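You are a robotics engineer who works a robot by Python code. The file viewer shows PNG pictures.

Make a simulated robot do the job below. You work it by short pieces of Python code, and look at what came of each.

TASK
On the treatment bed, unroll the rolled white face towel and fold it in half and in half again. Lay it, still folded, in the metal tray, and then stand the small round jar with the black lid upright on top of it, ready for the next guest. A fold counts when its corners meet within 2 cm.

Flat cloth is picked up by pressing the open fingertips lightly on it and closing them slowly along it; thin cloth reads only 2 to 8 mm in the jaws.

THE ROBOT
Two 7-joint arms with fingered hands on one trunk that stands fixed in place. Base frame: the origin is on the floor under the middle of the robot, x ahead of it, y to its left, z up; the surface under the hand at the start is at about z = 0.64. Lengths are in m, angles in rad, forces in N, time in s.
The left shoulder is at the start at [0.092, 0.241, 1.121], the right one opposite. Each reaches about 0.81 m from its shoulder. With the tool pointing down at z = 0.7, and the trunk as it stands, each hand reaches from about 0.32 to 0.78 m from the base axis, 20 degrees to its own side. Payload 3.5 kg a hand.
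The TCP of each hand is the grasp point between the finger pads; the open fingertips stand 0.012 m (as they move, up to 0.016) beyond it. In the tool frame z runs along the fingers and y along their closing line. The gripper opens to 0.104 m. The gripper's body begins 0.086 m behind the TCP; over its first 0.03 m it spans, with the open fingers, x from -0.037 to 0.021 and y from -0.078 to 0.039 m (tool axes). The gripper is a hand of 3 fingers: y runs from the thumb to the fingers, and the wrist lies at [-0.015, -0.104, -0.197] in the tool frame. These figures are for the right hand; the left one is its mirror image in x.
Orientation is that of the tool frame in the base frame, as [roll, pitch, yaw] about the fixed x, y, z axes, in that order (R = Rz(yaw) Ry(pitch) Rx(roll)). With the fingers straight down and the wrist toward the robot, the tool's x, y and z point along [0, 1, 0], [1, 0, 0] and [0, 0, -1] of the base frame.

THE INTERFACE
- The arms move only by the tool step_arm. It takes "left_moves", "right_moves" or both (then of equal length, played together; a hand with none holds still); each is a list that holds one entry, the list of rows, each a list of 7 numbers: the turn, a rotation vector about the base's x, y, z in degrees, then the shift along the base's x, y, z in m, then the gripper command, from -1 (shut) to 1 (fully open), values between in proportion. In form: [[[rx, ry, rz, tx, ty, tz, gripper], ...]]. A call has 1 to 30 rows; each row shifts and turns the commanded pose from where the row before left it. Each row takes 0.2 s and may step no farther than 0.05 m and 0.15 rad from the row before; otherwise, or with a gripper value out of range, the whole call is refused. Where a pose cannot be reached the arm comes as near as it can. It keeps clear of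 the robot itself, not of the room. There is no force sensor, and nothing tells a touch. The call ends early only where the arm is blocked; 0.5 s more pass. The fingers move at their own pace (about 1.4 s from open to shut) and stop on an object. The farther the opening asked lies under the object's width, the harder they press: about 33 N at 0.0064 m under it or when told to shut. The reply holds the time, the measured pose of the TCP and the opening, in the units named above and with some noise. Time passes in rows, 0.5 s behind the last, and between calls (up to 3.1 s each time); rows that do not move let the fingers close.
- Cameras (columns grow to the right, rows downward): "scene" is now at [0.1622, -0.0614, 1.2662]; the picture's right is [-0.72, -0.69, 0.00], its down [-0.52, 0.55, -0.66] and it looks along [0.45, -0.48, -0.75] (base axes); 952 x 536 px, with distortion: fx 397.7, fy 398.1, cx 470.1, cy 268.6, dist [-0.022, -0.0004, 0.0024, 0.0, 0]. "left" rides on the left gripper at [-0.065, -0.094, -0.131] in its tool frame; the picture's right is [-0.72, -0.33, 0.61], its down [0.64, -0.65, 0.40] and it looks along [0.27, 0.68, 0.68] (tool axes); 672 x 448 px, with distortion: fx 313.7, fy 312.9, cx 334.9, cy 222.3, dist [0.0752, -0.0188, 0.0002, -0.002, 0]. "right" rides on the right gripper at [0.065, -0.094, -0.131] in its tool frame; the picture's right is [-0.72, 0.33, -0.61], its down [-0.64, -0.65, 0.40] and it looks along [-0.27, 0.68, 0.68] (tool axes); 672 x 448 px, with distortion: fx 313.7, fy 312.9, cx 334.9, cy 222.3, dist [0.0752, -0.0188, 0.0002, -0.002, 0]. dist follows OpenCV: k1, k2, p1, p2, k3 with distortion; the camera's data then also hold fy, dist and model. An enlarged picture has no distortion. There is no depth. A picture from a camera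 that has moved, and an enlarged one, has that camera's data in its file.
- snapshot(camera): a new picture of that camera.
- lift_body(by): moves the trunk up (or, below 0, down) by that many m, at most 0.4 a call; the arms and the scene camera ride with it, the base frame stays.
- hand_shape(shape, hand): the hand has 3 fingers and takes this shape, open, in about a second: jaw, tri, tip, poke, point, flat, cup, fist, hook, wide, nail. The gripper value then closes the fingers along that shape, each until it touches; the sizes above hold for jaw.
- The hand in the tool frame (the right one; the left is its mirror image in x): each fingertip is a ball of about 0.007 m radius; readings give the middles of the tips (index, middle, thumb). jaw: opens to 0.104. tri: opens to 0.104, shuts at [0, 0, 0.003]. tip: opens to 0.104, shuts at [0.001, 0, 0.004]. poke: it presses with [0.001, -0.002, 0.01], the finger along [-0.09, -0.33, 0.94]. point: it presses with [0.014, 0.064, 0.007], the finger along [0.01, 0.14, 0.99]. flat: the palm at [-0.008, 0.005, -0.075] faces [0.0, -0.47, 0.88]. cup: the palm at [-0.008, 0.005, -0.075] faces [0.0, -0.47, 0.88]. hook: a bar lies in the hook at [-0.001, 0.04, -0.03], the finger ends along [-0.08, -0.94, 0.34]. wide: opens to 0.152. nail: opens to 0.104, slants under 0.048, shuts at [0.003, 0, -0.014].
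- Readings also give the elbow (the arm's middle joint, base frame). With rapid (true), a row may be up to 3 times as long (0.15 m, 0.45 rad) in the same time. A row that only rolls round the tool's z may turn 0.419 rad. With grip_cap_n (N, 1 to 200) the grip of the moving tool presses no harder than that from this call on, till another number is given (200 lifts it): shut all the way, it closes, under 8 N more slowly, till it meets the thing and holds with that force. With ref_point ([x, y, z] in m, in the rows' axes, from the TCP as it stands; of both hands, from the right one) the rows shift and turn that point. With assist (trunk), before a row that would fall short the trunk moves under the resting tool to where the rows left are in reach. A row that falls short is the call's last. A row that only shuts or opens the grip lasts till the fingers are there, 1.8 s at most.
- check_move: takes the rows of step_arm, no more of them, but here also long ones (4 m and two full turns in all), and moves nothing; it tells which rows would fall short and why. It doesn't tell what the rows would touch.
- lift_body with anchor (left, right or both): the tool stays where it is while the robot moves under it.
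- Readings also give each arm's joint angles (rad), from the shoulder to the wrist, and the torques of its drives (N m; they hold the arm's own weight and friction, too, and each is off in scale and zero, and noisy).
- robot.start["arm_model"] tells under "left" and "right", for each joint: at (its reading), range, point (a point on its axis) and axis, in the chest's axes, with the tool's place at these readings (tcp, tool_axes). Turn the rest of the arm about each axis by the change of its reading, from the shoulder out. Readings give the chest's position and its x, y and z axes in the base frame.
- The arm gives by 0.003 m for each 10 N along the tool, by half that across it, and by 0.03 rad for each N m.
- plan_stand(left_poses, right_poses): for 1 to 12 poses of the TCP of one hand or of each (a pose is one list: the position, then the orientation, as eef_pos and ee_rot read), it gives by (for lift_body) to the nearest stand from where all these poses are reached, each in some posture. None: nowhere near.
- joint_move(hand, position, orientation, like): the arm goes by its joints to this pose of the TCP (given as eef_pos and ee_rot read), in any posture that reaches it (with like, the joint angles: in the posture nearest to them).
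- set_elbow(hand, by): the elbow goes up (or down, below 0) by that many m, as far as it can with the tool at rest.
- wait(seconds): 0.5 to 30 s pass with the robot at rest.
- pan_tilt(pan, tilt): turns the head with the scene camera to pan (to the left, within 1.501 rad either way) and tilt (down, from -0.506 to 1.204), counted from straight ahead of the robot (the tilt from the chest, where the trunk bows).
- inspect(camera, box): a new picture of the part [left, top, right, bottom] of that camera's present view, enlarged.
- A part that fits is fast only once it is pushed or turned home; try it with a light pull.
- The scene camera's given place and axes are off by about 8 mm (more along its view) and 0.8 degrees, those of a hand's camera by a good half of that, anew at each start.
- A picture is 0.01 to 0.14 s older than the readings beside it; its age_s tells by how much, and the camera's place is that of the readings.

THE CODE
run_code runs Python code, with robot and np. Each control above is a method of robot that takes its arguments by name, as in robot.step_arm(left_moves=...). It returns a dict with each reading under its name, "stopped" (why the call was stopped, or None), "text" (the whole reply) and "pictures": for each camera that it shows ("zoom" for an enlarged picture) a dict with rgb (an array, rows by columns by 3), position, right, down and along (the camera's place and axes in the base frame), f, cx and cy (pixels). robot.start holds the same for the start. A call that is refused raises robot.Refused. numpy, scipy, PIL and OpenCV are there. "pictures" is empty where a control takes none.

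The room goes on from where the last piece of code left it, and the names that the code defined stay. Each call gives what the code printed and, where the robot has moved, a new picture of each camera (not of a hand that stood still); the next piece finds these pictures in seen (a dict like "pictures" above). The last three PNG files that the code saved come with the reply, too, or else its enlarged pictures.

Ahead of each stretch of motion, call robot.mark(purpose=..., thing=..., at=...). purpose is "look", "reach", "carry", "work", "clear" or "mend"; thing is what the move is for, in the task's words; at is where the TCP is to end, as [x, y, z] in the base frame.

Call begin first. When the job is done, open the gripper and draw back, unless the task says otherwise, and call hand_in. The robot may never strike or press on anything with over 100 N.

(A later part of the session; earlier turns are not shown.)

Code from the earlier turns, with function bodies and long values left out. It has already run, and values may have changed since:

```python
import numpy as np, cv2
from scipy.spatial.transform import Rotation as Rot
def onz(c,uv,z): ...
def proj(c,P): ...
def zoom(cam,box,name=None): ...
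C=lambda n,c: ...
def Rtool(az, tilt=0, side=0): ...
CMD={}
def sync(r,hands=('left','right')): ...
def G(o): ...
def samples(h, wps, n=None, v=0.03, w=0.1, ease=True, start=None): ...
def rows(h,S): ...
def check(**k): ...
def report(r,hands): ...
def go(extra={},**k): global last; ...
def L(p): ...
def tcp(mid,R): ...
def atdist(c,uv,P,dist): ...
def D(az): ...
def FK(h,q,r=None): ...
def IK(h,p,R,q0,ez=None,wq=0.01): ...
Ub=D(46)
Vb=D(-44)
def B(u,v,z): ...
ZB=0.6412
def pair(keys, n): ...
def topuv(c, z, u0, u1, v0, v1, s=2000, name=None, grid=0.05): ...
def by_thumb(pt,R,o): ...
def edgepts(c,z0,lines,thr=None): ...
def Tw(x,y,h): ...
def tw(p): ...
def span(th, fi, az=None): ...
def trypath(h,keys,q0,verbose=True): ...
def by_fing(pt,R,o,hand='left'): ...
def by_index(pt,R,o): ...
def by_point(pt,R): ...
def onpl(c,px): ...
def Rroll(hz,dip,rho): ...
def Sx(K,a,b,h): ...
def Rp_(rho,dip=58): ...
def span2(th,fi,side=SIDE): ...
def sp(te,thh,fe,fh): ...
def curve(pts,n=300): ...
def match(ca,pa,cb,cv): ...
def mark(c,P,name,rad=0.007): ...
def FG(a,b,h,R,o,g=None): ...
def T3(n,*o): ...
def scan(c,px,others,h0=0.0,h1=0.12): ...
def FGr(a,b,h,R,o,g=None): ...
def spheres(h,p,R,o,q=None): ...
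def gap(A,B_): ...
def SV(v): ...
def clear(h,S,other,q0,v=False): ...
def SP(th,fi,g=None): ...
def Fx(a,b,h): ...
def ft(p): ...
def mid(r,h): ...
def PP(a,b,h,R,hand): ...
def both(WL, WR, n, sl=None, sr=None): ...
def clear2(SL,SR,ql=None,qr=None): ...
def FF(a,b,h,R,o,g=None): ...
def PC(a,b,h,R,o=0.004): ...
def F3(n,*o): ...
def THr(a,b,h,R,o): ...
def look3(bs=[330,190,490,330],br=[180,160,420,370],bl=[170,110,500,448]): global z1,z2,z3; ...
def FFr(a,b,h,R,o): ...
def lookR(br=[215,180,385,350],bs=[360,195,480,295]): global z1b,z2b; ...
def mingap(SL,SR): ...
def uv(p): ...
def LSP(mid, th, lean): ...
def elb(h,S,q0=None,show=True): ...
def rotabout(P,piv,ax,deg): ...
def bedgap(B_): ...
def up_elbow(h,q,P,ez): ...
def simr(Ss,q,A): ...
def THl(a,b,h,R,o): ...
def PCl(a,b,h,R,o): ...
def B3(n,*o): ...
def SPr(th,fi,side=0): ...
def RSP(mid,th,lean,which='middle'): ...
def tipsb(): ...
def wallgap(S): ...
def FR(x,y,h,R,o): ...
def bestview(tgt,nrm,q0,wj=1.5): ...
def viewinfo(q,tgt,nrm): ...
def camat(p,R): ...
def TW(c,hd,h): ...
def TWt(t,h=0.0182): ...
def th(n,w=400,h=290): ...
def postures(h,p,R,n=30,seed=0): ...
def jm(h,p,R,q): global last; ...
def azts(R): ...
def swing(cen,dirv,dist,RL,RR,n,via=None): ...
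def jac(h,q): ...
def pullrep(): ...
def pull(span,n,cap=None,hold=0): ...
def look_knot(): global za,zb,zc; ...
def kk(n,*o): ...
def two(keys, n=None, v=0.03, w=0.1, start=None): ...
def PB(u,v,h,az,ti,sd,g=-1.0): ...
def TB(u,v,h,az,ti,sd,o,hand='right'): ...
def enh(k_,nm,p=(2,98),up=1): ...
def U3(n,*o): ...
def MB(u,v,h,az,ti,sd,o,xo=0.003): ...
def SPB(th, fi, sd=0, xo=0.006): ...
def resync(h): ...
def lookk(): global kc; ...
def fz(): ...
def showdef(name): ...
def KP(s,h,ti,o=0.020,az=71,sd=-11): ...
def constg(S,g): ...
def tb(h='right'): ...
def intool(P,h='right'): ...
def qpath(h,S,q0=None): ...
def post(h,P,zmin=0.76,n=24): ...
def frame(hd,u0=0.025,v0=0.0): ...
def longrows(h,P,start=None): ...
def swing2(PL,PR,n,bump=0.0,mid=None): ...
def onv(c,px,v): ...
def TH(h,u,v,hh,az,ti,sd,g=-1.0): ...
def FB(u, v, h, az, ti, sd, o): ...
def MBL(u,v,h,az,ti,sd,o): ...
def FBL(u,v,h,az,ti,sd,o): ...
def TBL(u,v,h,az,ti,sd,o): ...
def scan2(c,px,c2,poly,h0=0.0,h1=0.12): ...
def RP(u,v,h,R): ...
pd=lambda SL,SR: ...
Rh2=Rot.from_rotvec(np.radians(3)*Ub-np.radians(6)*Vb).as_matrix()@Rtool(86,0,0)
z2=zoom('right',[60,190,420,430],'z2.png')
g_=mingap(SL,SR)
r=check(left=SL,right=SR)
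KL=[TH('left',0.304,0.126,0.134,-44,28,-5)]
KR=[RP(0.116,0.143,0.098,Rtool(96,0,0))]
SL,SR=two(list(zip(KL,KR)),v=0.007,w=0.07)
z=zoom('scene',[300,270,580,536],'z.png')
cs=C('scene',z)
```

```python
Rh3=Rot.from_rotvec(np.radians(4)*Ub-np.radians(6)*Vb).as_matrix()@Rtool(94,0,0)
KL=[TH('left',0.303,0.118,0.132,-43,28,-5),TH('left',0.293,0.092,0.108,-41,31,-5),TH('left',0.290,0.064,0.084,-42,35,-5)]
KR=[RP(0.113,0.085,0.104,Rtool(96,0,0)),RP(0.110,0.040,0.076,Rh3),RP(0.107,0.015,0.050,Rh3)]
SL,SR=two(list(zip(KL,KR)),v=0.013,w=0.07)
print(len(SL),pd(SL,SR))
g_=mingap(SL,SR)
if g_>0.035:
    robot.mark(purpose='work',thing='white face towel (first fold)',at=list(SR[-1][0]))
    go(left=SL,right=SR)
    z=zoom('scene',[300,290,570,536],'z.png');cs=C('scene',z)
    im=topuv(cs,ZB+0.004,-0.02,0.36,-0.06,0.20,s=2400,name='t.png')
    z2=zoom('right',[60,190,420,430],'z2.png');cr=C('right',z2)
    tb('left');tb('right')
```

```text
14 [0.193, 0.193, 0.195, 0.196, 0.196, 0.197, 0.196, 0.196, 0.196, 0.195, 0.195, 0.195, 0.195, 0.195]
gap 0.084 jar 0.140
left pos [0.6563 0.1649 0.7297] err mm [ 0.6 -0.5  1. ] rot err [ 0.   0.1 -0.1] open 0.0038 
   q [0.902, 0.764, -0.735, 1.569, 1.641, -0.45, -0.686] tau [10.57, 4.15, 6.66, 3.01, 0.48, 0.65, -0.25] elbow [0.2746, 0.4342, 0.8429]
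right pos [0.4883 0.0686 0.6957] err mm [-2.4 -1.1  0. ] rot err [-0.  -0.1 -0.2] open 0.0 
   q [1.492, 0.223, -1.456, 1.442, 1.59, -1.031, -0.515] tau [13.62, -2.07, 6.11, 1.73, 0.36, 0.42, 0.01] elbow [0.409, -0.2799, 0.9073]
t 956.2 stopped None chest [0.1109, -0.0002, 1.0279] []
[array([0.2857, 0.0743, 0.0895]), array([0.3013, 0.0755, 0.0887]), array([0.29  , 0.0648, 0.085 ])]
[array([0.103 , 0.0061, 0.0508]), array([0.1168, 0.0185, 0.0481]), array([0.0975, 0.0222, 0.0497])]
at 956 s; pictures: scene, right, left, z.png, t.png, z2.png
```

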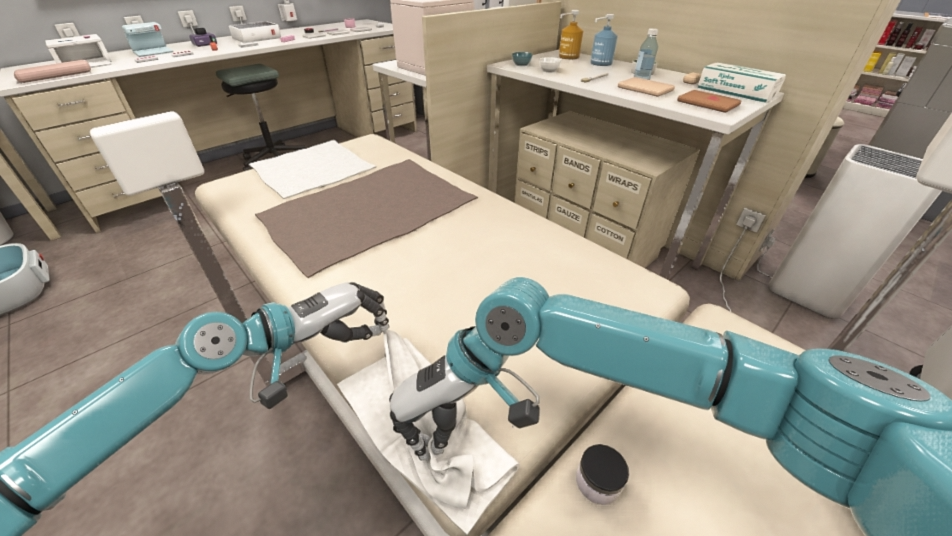

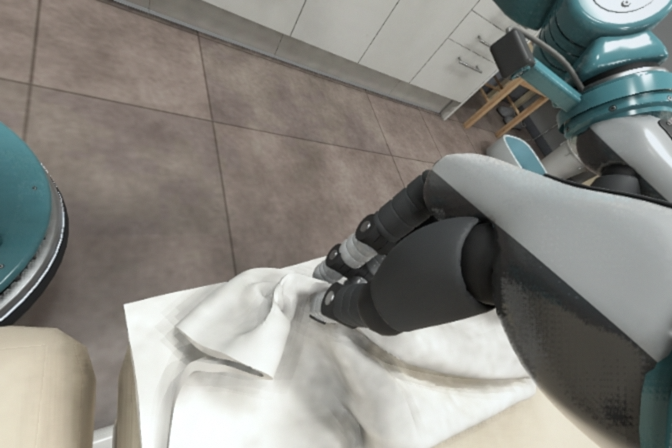

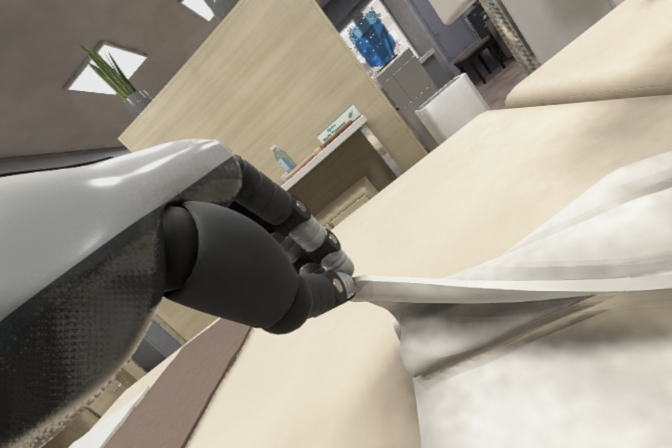

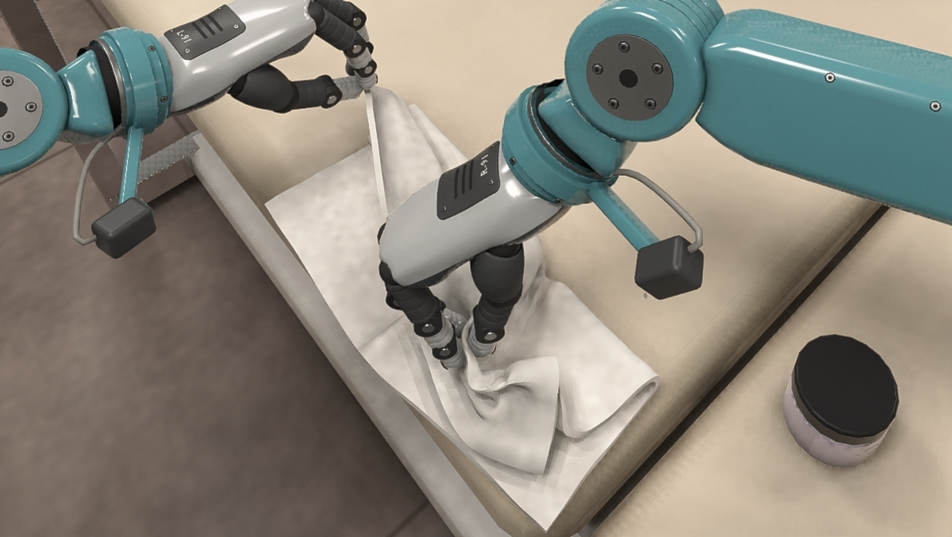

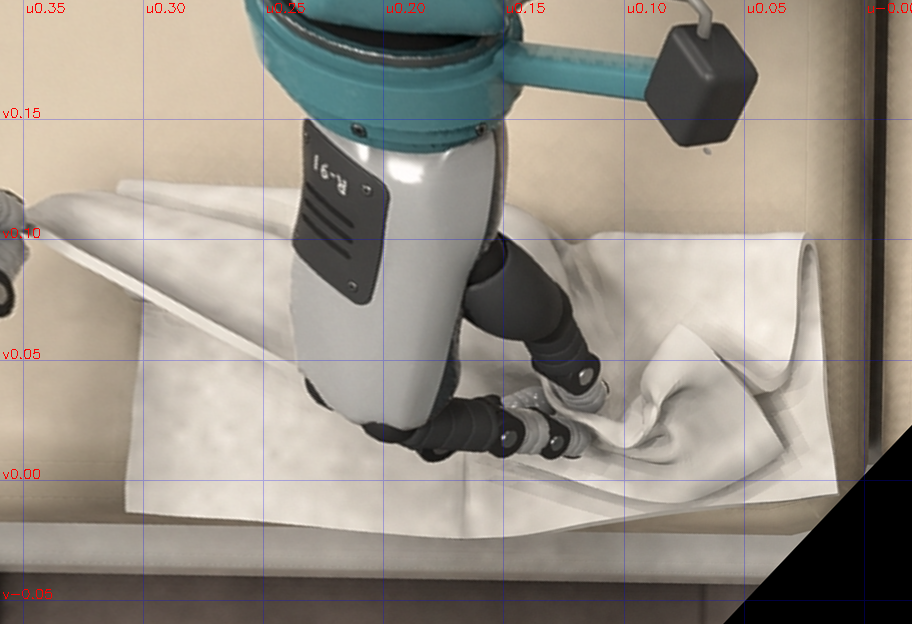

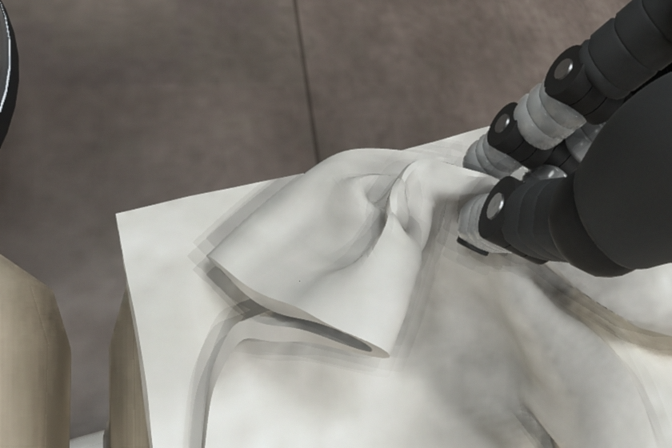

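```python
k4=U3('K4',(cs,(543,473)),(cr,(209,259)));k2=U3('K2',(cs,(546,530)),(cr,(117,213)))
print(uv(onz(cs,(265,204),ZB+0.002)))
```

```text
K4 [0.0336 0.0128 0.0042] [0.0006, 0.0006]
K2 [ 0.012  -0.0049  0.0014] [0.0004, 0.0004]
[ 0.3082 -0.0124  0.002 ]
at 956 s; pictures: none, as the robot has not moved
```

```python
KL=[TH('left',0.303,0.030,0.050,-45,41,-5)]
KR=[RP(0.115,0.019,0.028,Rh3)]
SL,SR=two(list(zip(KL,KR)),v=0.011,w=0.07)
Rh4=Rot.from_rotvec(np.radians(4)*Ub-np.radians(10)*Vb).as_matrix()@Rtool(90,0,0)
a,b=two([(TH('left',0.297,-0.006,0.028,-47,46,-5),RP(0.103,0.006,0.028,Rh4))],v=0.009,w=0.07,start=(SL[-1],SR[-1]))
SL+=a;SR+=b
print(len(SL),pd(SL,SR))
go(left=SL,right=SR)
z=zoom('scene',[300,290,570,536],'z.png');cs=C('scene',z)
im=topuv(cs,ZB+0.004,-0.02,0.36,-0.06,0.20,s=2400,name='t.png')
z2=zoom('right',[60,190,420,430],'z2.png');cr=C('right',z2)
tb('left');tb('right')
```

```text
12 [0.194, 0.193, 0.193, 0.192, 0.191, 0.191, 0.191, 0.191, 0.192, 0.193, 0.194, 0.194]
left pos [0.6109 0.2187 0.6746] err mm [ 1.3 -0.7  1.3] rot err [-0.   0.1 -0. ] open 0.003 
   q [0.548, 0.632, -0.3, 1.379, 2.171, -0.766, -1.529] tau [8.63, 5.59, 4.86, 3.84, 0.84, 0.04, -0.21] elbow [0.2147, 0.4129, 0.7861]
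right pos [0.4814 0.0697 0.6733] err mm [-0.2 -3.6 -0.3] rot err [ 0.2 -0.1 -0. ] open 0.0 
   q [1.487, 0.192, -1.513, 1.412, 1.56, -1.012, -0.41] tau [13.79, -1.55, 5.86, 2.09, 0.35, 0.34, 0.05] elbow [0.4094, -0.2693, 0.9047]
t 959.0 stopped None chest [0.111, -0.0002, 1.0276] []
[array([0.2917, 0.0026, 0.0344]), array([0.3084, 0.0054, 0.0345]), array([ 0.298 , -0.0038,  0.0303])]
[array([0.0992, 0.0002, 0.0284]), array([0.112 , 0.0136, 0.025 ]), array([0.0929, 0.0166, 0.0272])]
at 959 s; pictures: scene, right, left, z.png, t.png, z2.png
```

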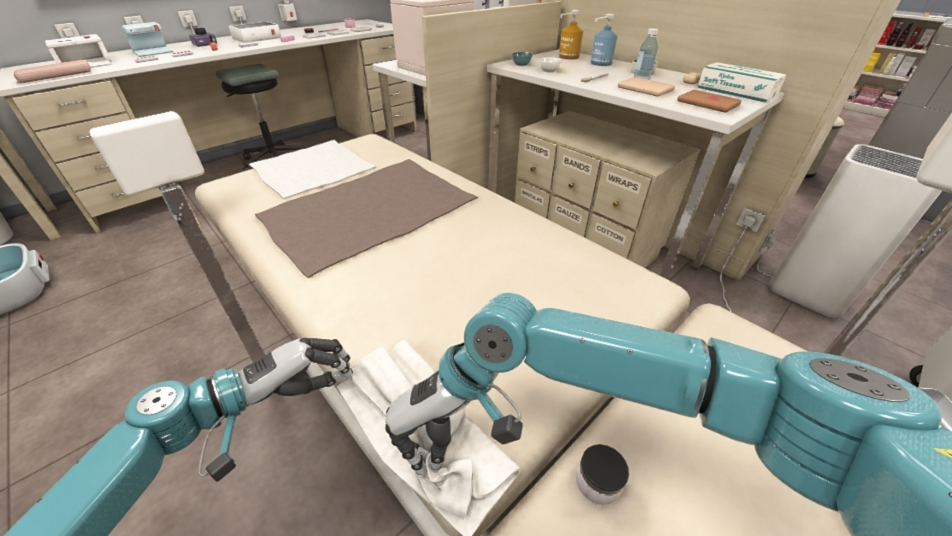

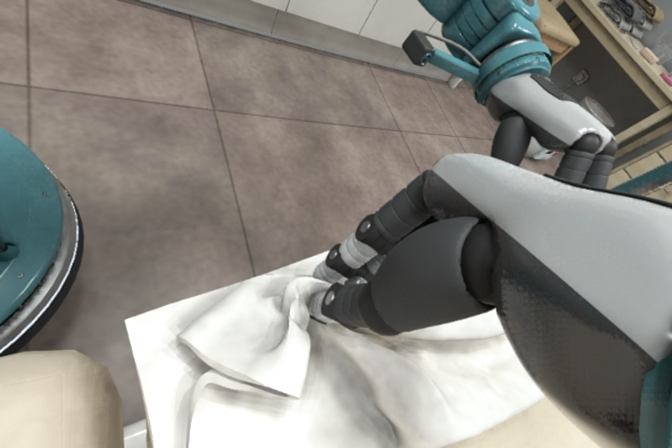

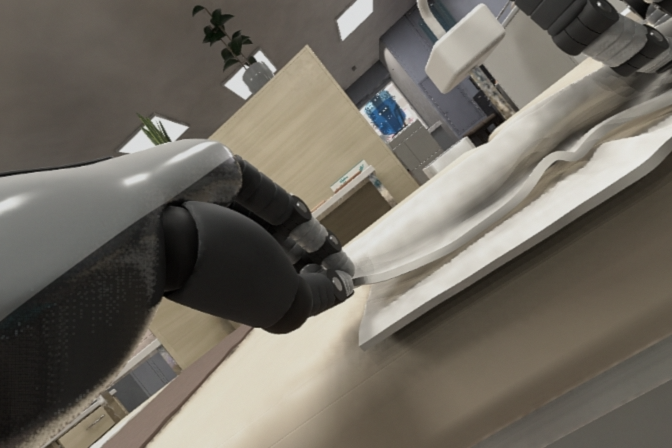

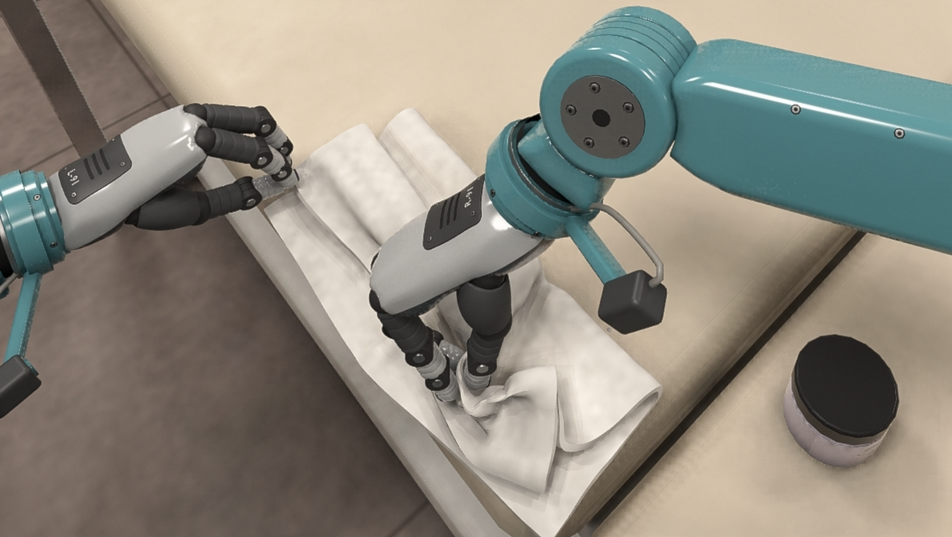

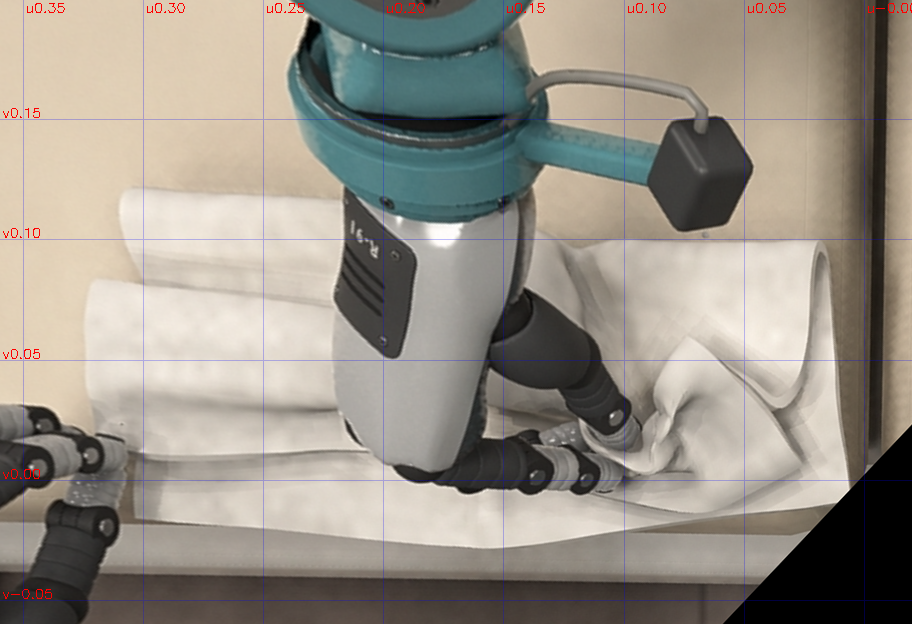

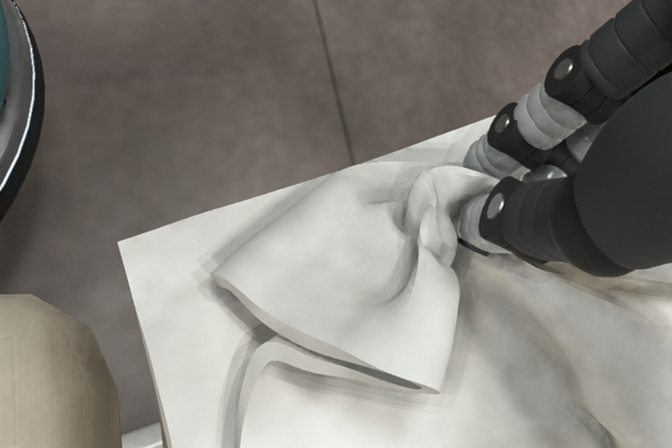

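```python
def RL(az,a=4,b=8): return Rot.from_rotvec(np.radians(a)*Ub-np.radians(b)*Vb).as_matrix()@Rtool(az,0,0)
KL=[TH('left',0.287,0.006,0.048,-46,45,-5),TH('left',0.270,0.004,0.048,-46,45,-5)]
KR=[RP(0.101,0.020,0.062,RL(88)),RP(0.083,0.018,0.060,RL(68))]
SL,SR=two(list(zip(KL,KR)),v=0.010,w=0.09)
print(len(SL),pd(SL,SR));g_=mingap(SL,SR)
Q=qpath('right',SR);print(np.round(Q[0][-1],2),Q[1:])
if g_>0.035:
    go(left=SL,right=SR)
    z=zoom('scene',[300,290,570,536],'z.png');cs=C('scene',z)
    im=topuv(cs,ZB+0.004,-0.02,0.36,-0.06,0.20,s=2400,name='t.png')
    z2=zoom('right',[100,200,460,440],'z2.png');cr=C('right',z2)
    tb('left');tb('right')
```

```text
10 [0.193, 0.191, 0.188, 0.187, 0.186, 0.186, 0.187, 0.187, 0.187, 0.187]
gap 0.119 jar 0.142
[ 1.55  0.33 -1.53  1.74  1.22 -1.    0.26] (np.float64(1.1192440738881292e-06), np.float64(0.9080727378571714))
left pos [0.597  0.1924 0.6949] err mm [-0.1 -0.7  2.6] rot err [-0.2  0.  -0.2] open 0.003 
   q [0.508, 0.698, -0.37, 1.569, 2.126, -0.599, -1.4] tau [7.67, 5.84, 5.56, 3.85, 0.75, 0.11, -0.26] elbow [0.202, 0.4273, 0.7928]
right pos [0.4748 0.0485 0.7044] err mm [-1.5 -1.9 -1.2] rot err [ 0.1 -0.2 -0.3] open 0.0 
   q [1.557, 0.34, -1.553, 1.758, 1.211, -0.984, 0.288] tau [13.25, -0.73, 6.47, 1.51, 0.13, 0.41, 0.03] elbow [0.4091, -0.3113, 0.9261]
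t 961.5 stopped None chest [0.1109, -0.0003, 1.0278] []
[array([0.2632, 0.0109, 0.0546]), array([0.28  , 0.0136, 0.0547]), array([0.2694, 0.0044, 0.0506])]
[array([0.0827, 0.0104, 0.059 ]), array([0.0895, 0.0277, 0.0566]), array([0.0716, 0.0243, 0.0592])]
at 962 s; pictures: scene, right, left, z.png, t.png, z2.png
```

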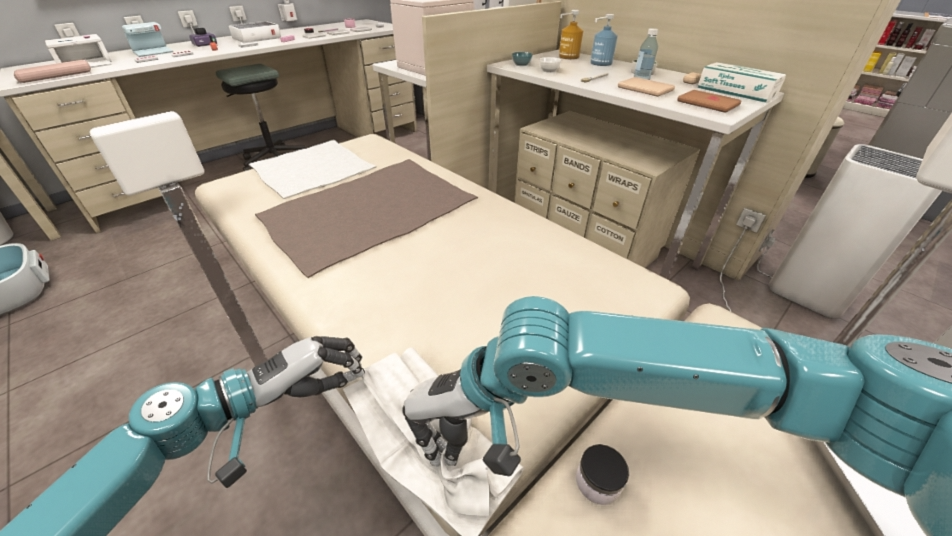

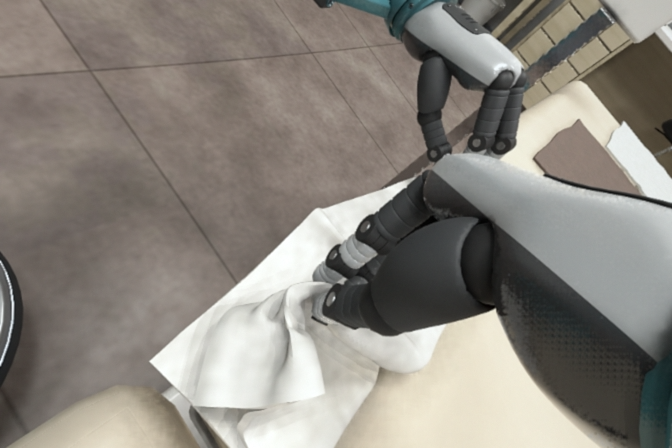

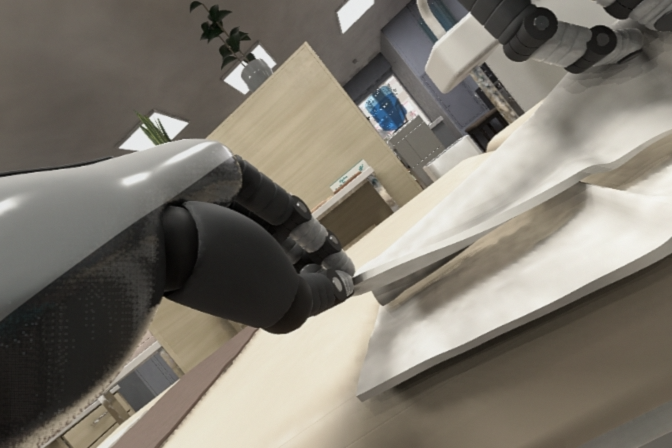

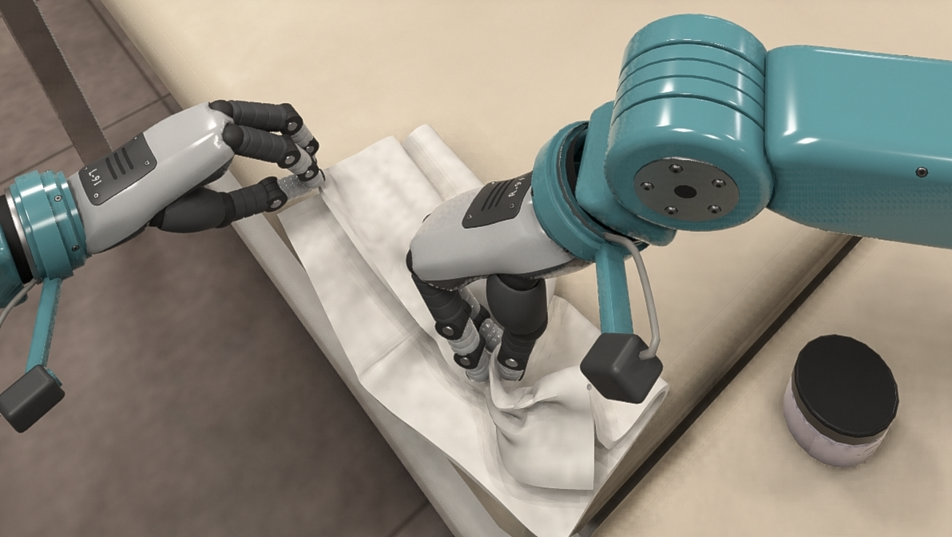

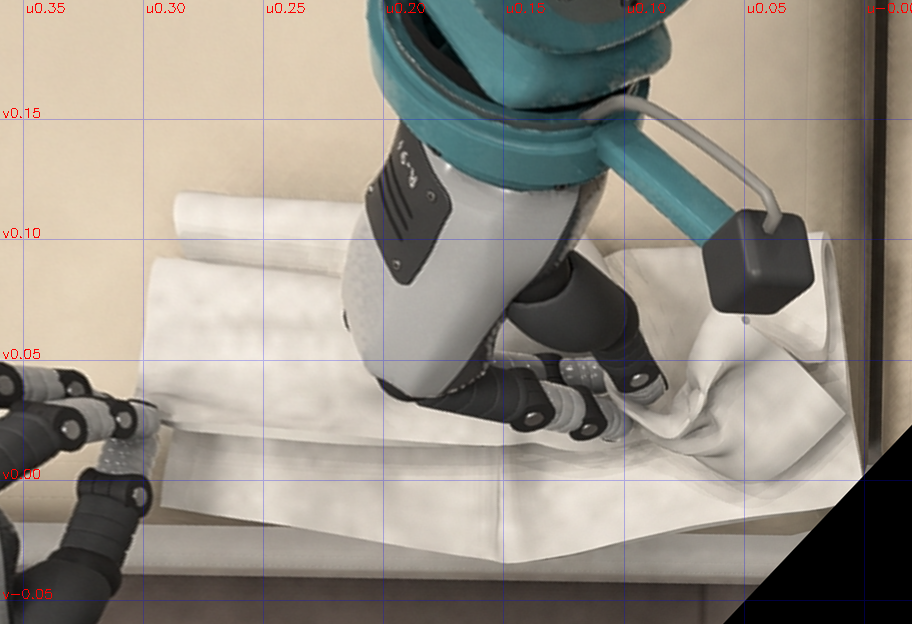

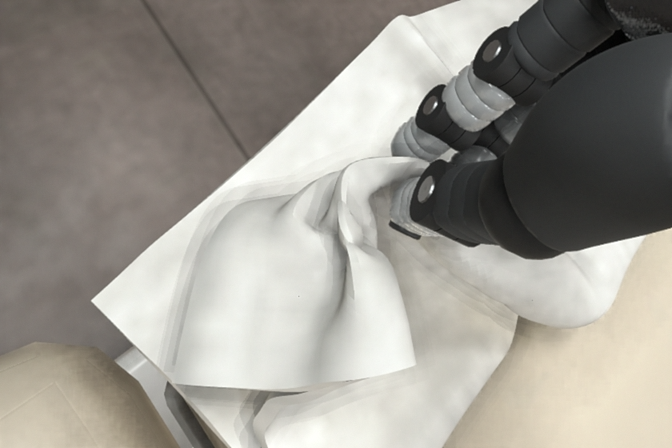

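```python
k4=U3('K4',(cs,(593,489)),(cr,(168,383)));print('K2',uv(onz(cr,(91,300),ZB+0.001)))
U3('fin',(cs,(578,368)),(cr,(415,366)))
U3('knot',(cs,(520,408)),(cr,(345,215)))
z5=zoom('scene',[410,420,540,536],'z5.png')
z6=zoom('right',[120,260,400,448],'z6.png')
z7=zoom('left',[290,180,470,300],'z7.png')
```

```text
K4 [0.0014 0.0209 0.0307] [0.0002, 0.0002]
K2 [-0.0007 -0.0085  0.001 ]
fin [0.0355 0.0439 0.0854] [0.002, 0.002]
knot [0.0509 0.0127 0.0613] [0.0013, 0.0013]
at 962 s; pictures: z5.png, z6.png, z7.png
```

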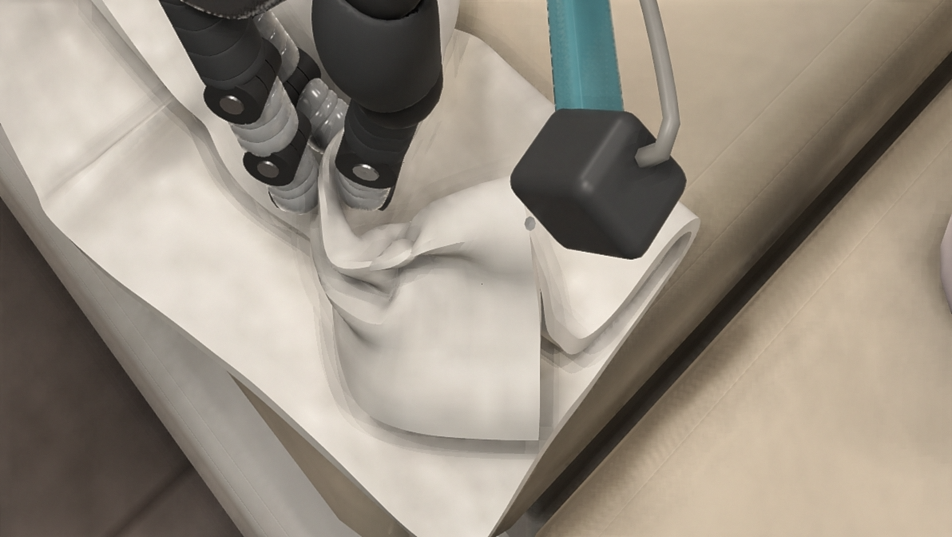

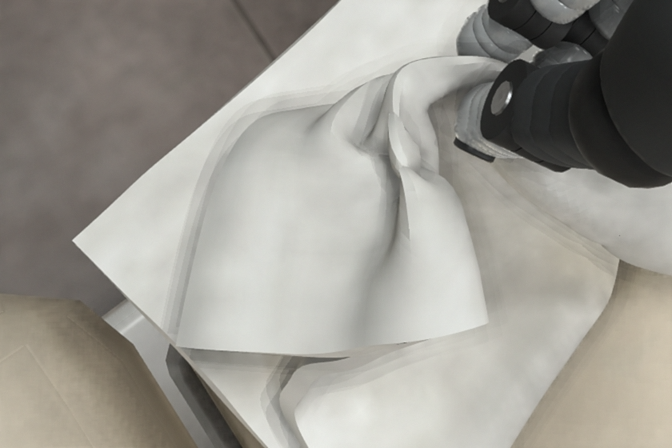

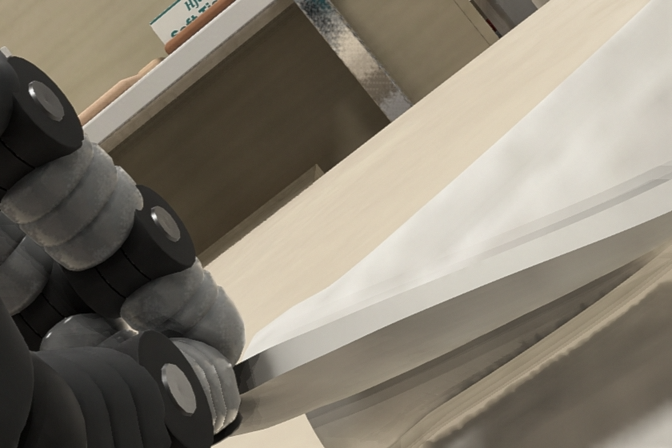

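```python
KL=[TH('left',0.272,-0.006,0.040,-44,46,-5),TH('left',0.274,-0.016,0.028,-42,47,-5),TH('left',0.275,-0.021,0.020,-42,48,-5)]
KR=[RP(0.084,0.003,0.052,RL(70)),RP(0.085,-0.007,0.038,RL(72)),RP(0.087,-0.008,0.027,RL(74))]
SL,SR=two(list(zip(KL,KR)),v=0.006,w=0.09)
print(len(SL),pd(SL,SR));g_=mingap(SL,SR)
go(left=SL,right=SR)
z=zoom('scene',[300,290,570,536],'z.png');cs=C('scene',z)
im=topuv(cs,ZB+0.004,-0.02,0.36,-0.06,0.20,s=2400,name='t.png')
z2=zoom('right',[100,220,440,448],'z2.png');cr=C('right',z2)
tb('left');tb('right')
```

```text
10 [0.187, 0.188, 0.188, 0.188, 0.189, 0.189, 0.189, 0.189, 0.189, 0.188]
gap 0.120 jar 0.143
left pos [0.5837 0.2138 0.666 ] err mm [ 1.1 -0.5  1.6] rot err [ 0.2  0.5 -0.1] open 0.003 
   q [0.374, 0.621, -0.234, 1.534, 2.183, -0.632, -1.569] tau [6.55, 5.52, 5.1, 4.01, 0.8, -0.02, -0.26] elbow [0.1717, 0.4089, 0.7749]
right pos [0.4592 0.0699 0.6721] err mm [-1.1 -1.5 -0.5] rot err [ 0.2 -0.1 -0.1] open 0.0 
   q [1.492, 0.274, -1.587, 1.679, 1.215, -0.923, 0.164] tau [12.29, -1.95, 5.87, 1.74, 0.15, 0.52, 0.01] elbow [0.4042, -0.2926, 0.9063]
t 963.9 stopped None chest [0.1109, -0.0002, 1.0278] []
[array([ 0.2697, -0.0131,  0.0259]), array([ 0.2866, -0.0117,  0.0261]), array([ 0.2754, -0.0199,  0.0216])]
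[array([ 0.0863, -0.0159,  0.0269]), array([0.095 , 0.0006, 0.0242]), array([ 0.0763, -0.003 ,  0.0261])]
at 964 s; pictures: scene, right, left, z.png, t.png, z2.png
```

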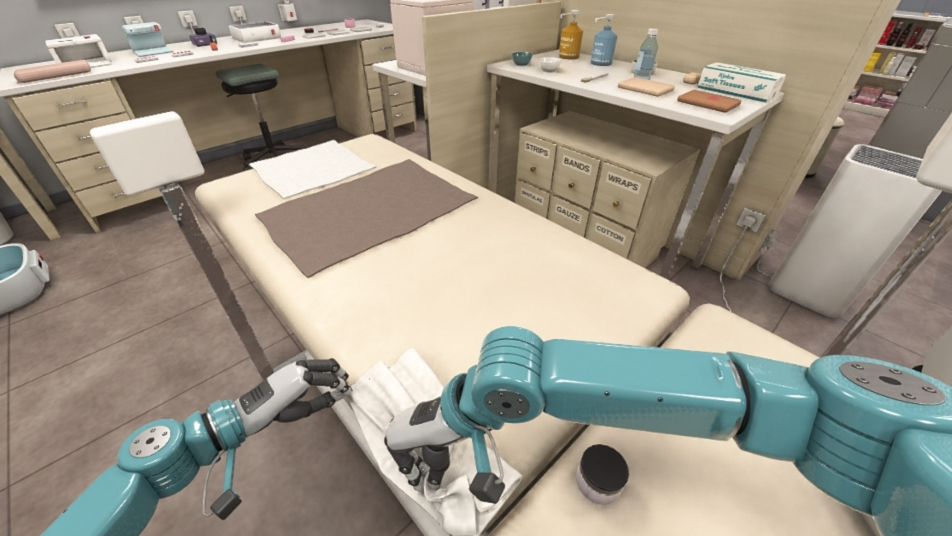

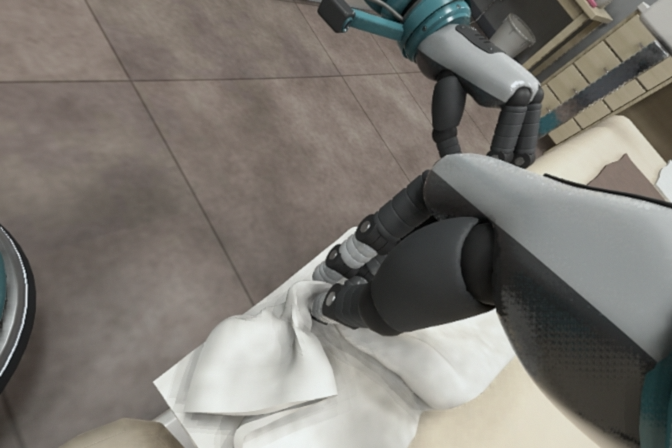

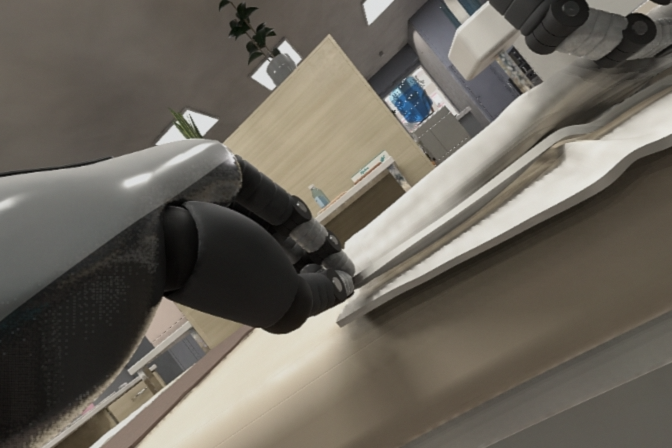

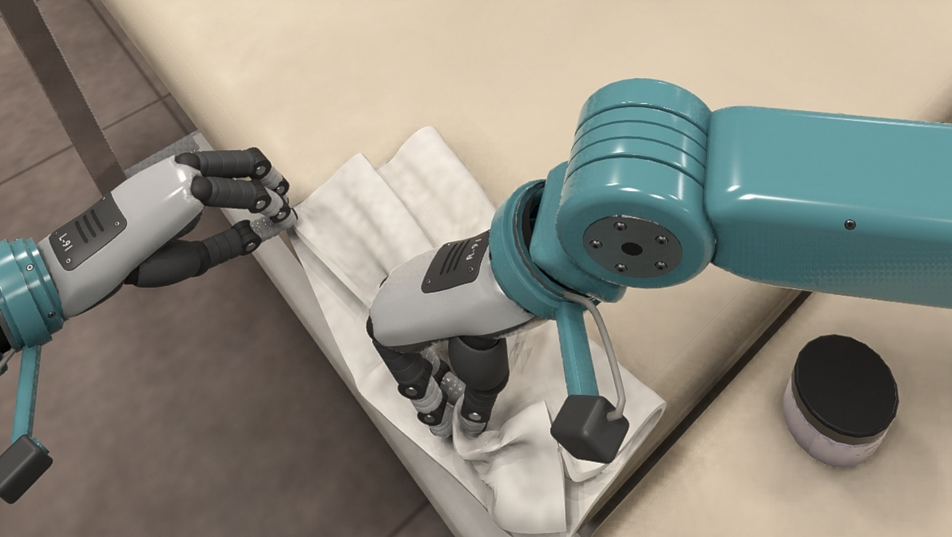

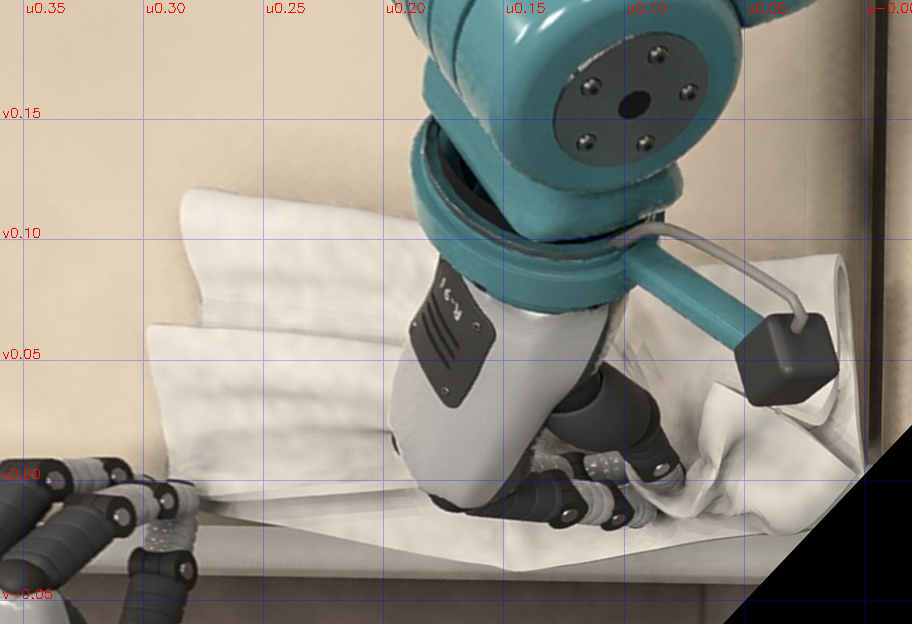

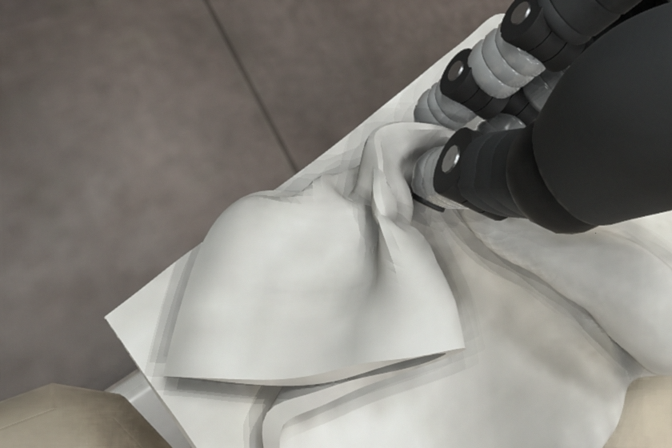

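```python
robot.mark(purpose='look',thing='white face towel (corners)',at=list(CMD['right'][0]))
r=robot.pan_tilt(pan=0.0,tilt=0.92)
s=robot.snapshot(camera='scene')['pictures']['scene']
print([np.ravel(proj(s,B(u,v,ZB))).round() for u,v in[(0,-0.02),(0.3,-0.02),(0,0.12),(0.3,0.12)]])
p=np.ravel(proj(s,B(0.03,0.0,ZB)))
z5=zoom('scene',[int(p[0]-70),int(p[1]-55),int(p[0]+70),int(p[1]+45)],'z5.png');cs5=C('scene',z5)
```

```text
[array([457., 419.]), array([324., 285.]), array([526., 347.]), array([393., 238.])]
at 965 s; pictures: scene, z5.png
```

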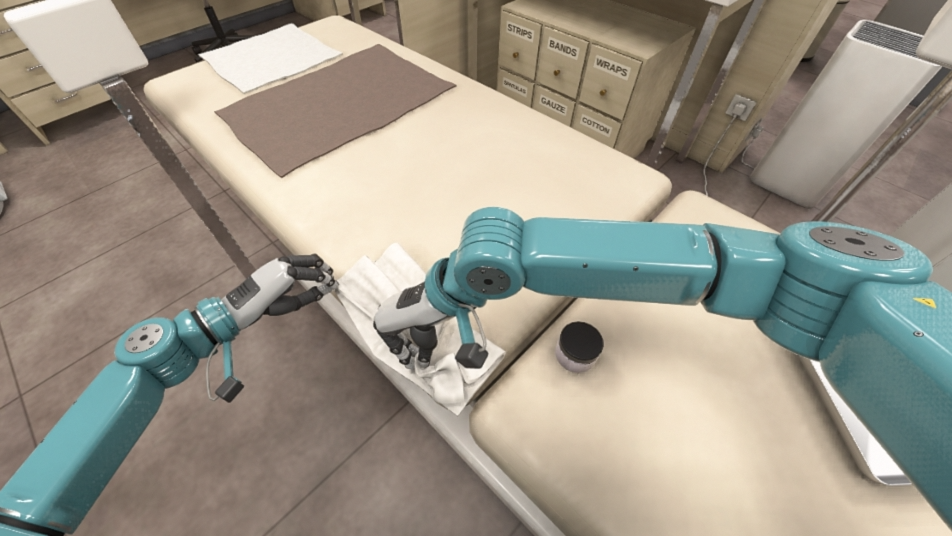

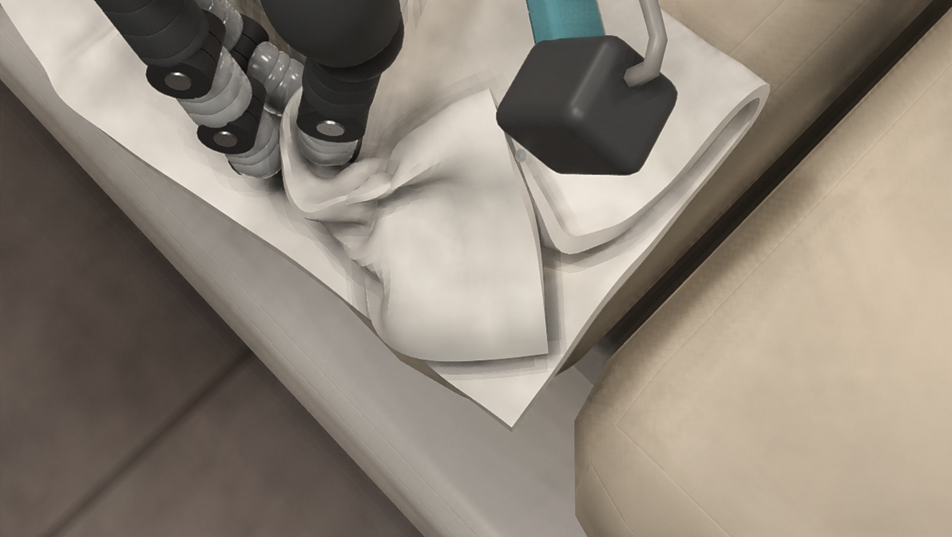

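```python
k4=U3('K4',(cs5,(548,353)),(cr,(165,376)));k2=U3('K2',(cs5,(511,428)),(cr,(105,317)))
U3('fin',(cs5,(489,89)),(cr,(464,347)));U3('knot',(cs5,(378,186)),(cr,(380,175)));U3('bulge',(cs5,(388,340)),(cr,(235,200)))
```

```text
K4 [0.002  0.0017 0.0114] [0.0007, 0.0007]
K2 [-0.0025 -0.0158  0.0042] [0.0007, 0.0007]
fin [0.0515 0.0317 0.0404] [0.0003, 0.0003]
knot [ 0.0445 -0.0105  0.062 ] [0.0006, 0.0006]
bulge [ 0.0315 -0.0236  0.0128] [0.001, 0.001]
at 965 s; pictures: none, as the robot has not moved
```

```python
p,R,g=CMD['right']
S=[(p,R,gg) for gg in(-0.85,-0.7,-0.6,-0.6)]
S+=samples('right',[(p+np.array([0,0,0.02]),R,-0.6),(B(0.045,0.02,ZB+0.085),Rtool(55,5,0),-0.55)],v=0.016,start=S[-1])
Q=qpath('right',S);print(len(S),np.round(Q[0][-1],2),Q[1:])
robot.mark(purpose='clear',thing='white face towel',at=list(S[-1][0]))
go(right=S)
z=zoom('scene',[290,220,540,430],'z.png');cs=C('scene',z)
im=topuv(cs,ZB+0.004,-0.04,0.34,-0.07,0.18,s=2400,name='t.png')
z2=zoom('right',[200,200,540,448],'z2.png');cr=C('right',z2)
```

```text
11 [ 1.42  0.52 -1.49  2.16  0.68 -1.09  0.74] (np.float64(1.4200079992754372e-06), np.float64(0.8997228545034376))
right pos [0.4497 0.019  0.7258] err mm [-0.9 -2.5 -0.4] rot err [ 0.2 -0.2 -0.4] open 0.0233 
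   q [1.447, 0.531, -1.529, 2.18, 0.656, -1.072, 0.787] tau [11.53, -0.99, 5.81, 1.82, -0.26, 0.56, 0.0] elbow [0.3801, -0.3668, 0.9028]
t 969.2 stopped None chest [0.1109, -0.0003, 1.0278] []
at 969 s; pictures: scene, right, z.png, t.png, z2.png
```

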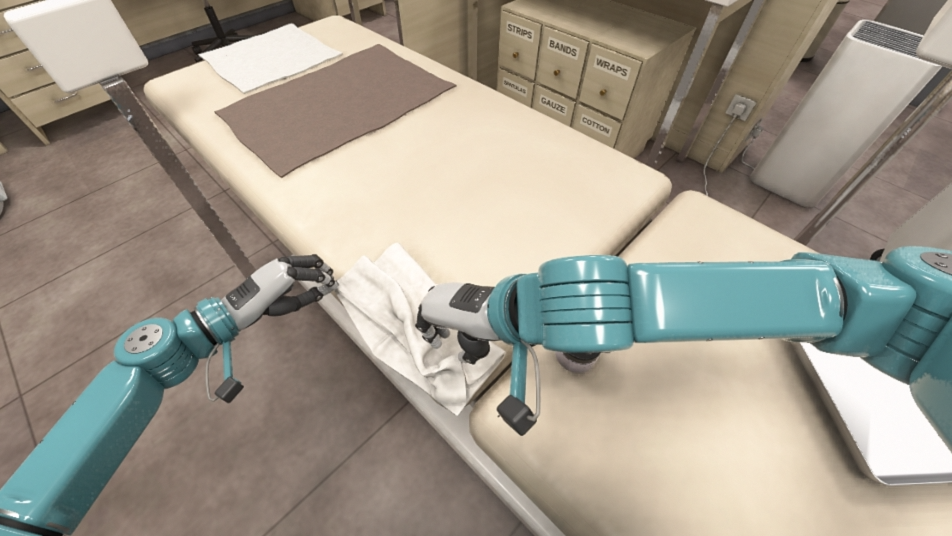

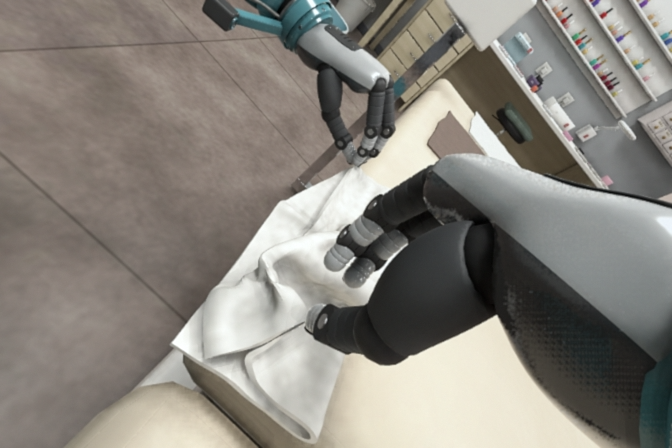

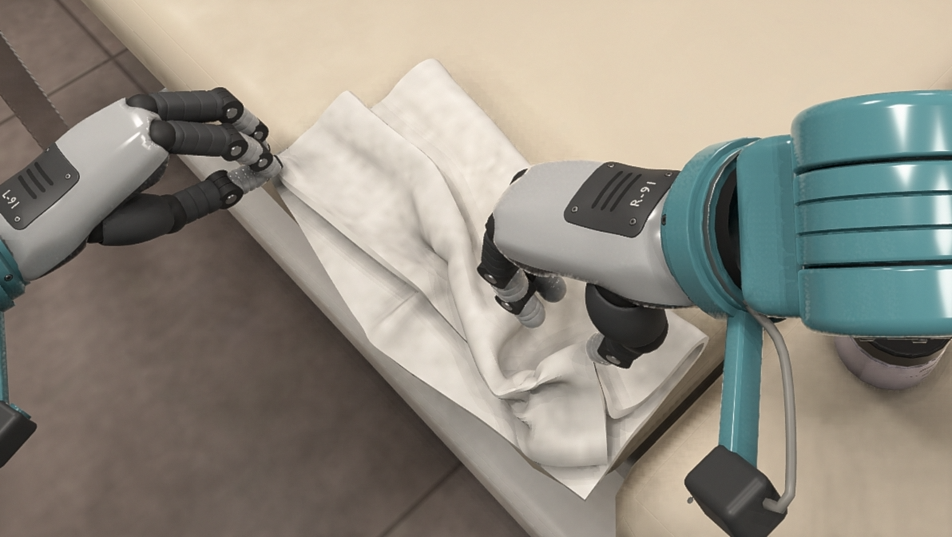

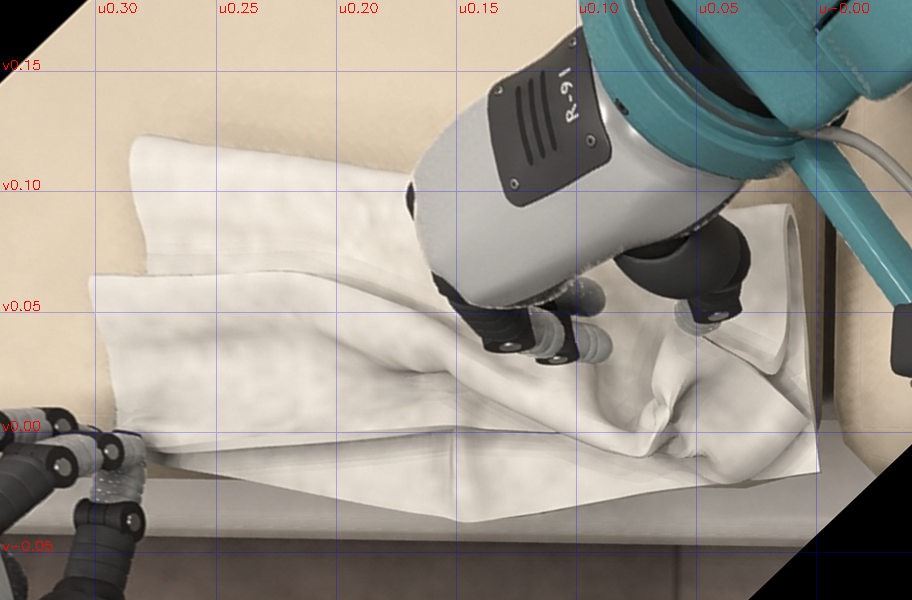

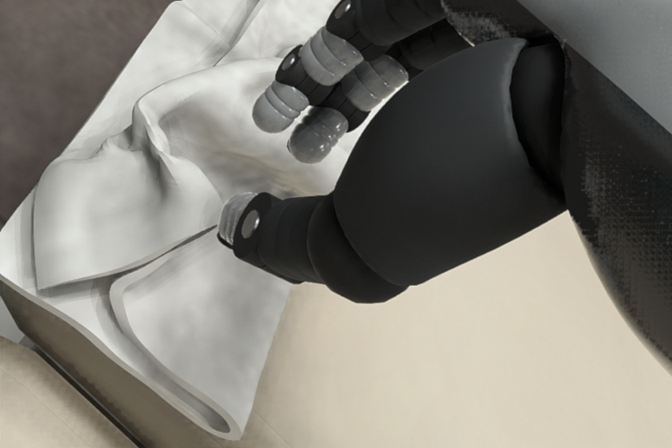

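```python
z5=zoom('scene',[410,340,510,425],'z5.png');cs5=C('scene',z5)
z6=zoom('right',[150,280,340,420],'z6.png');cr6=C('right',z6)
```

```text
at 969 s; pictures: z5.png, z6.png
```

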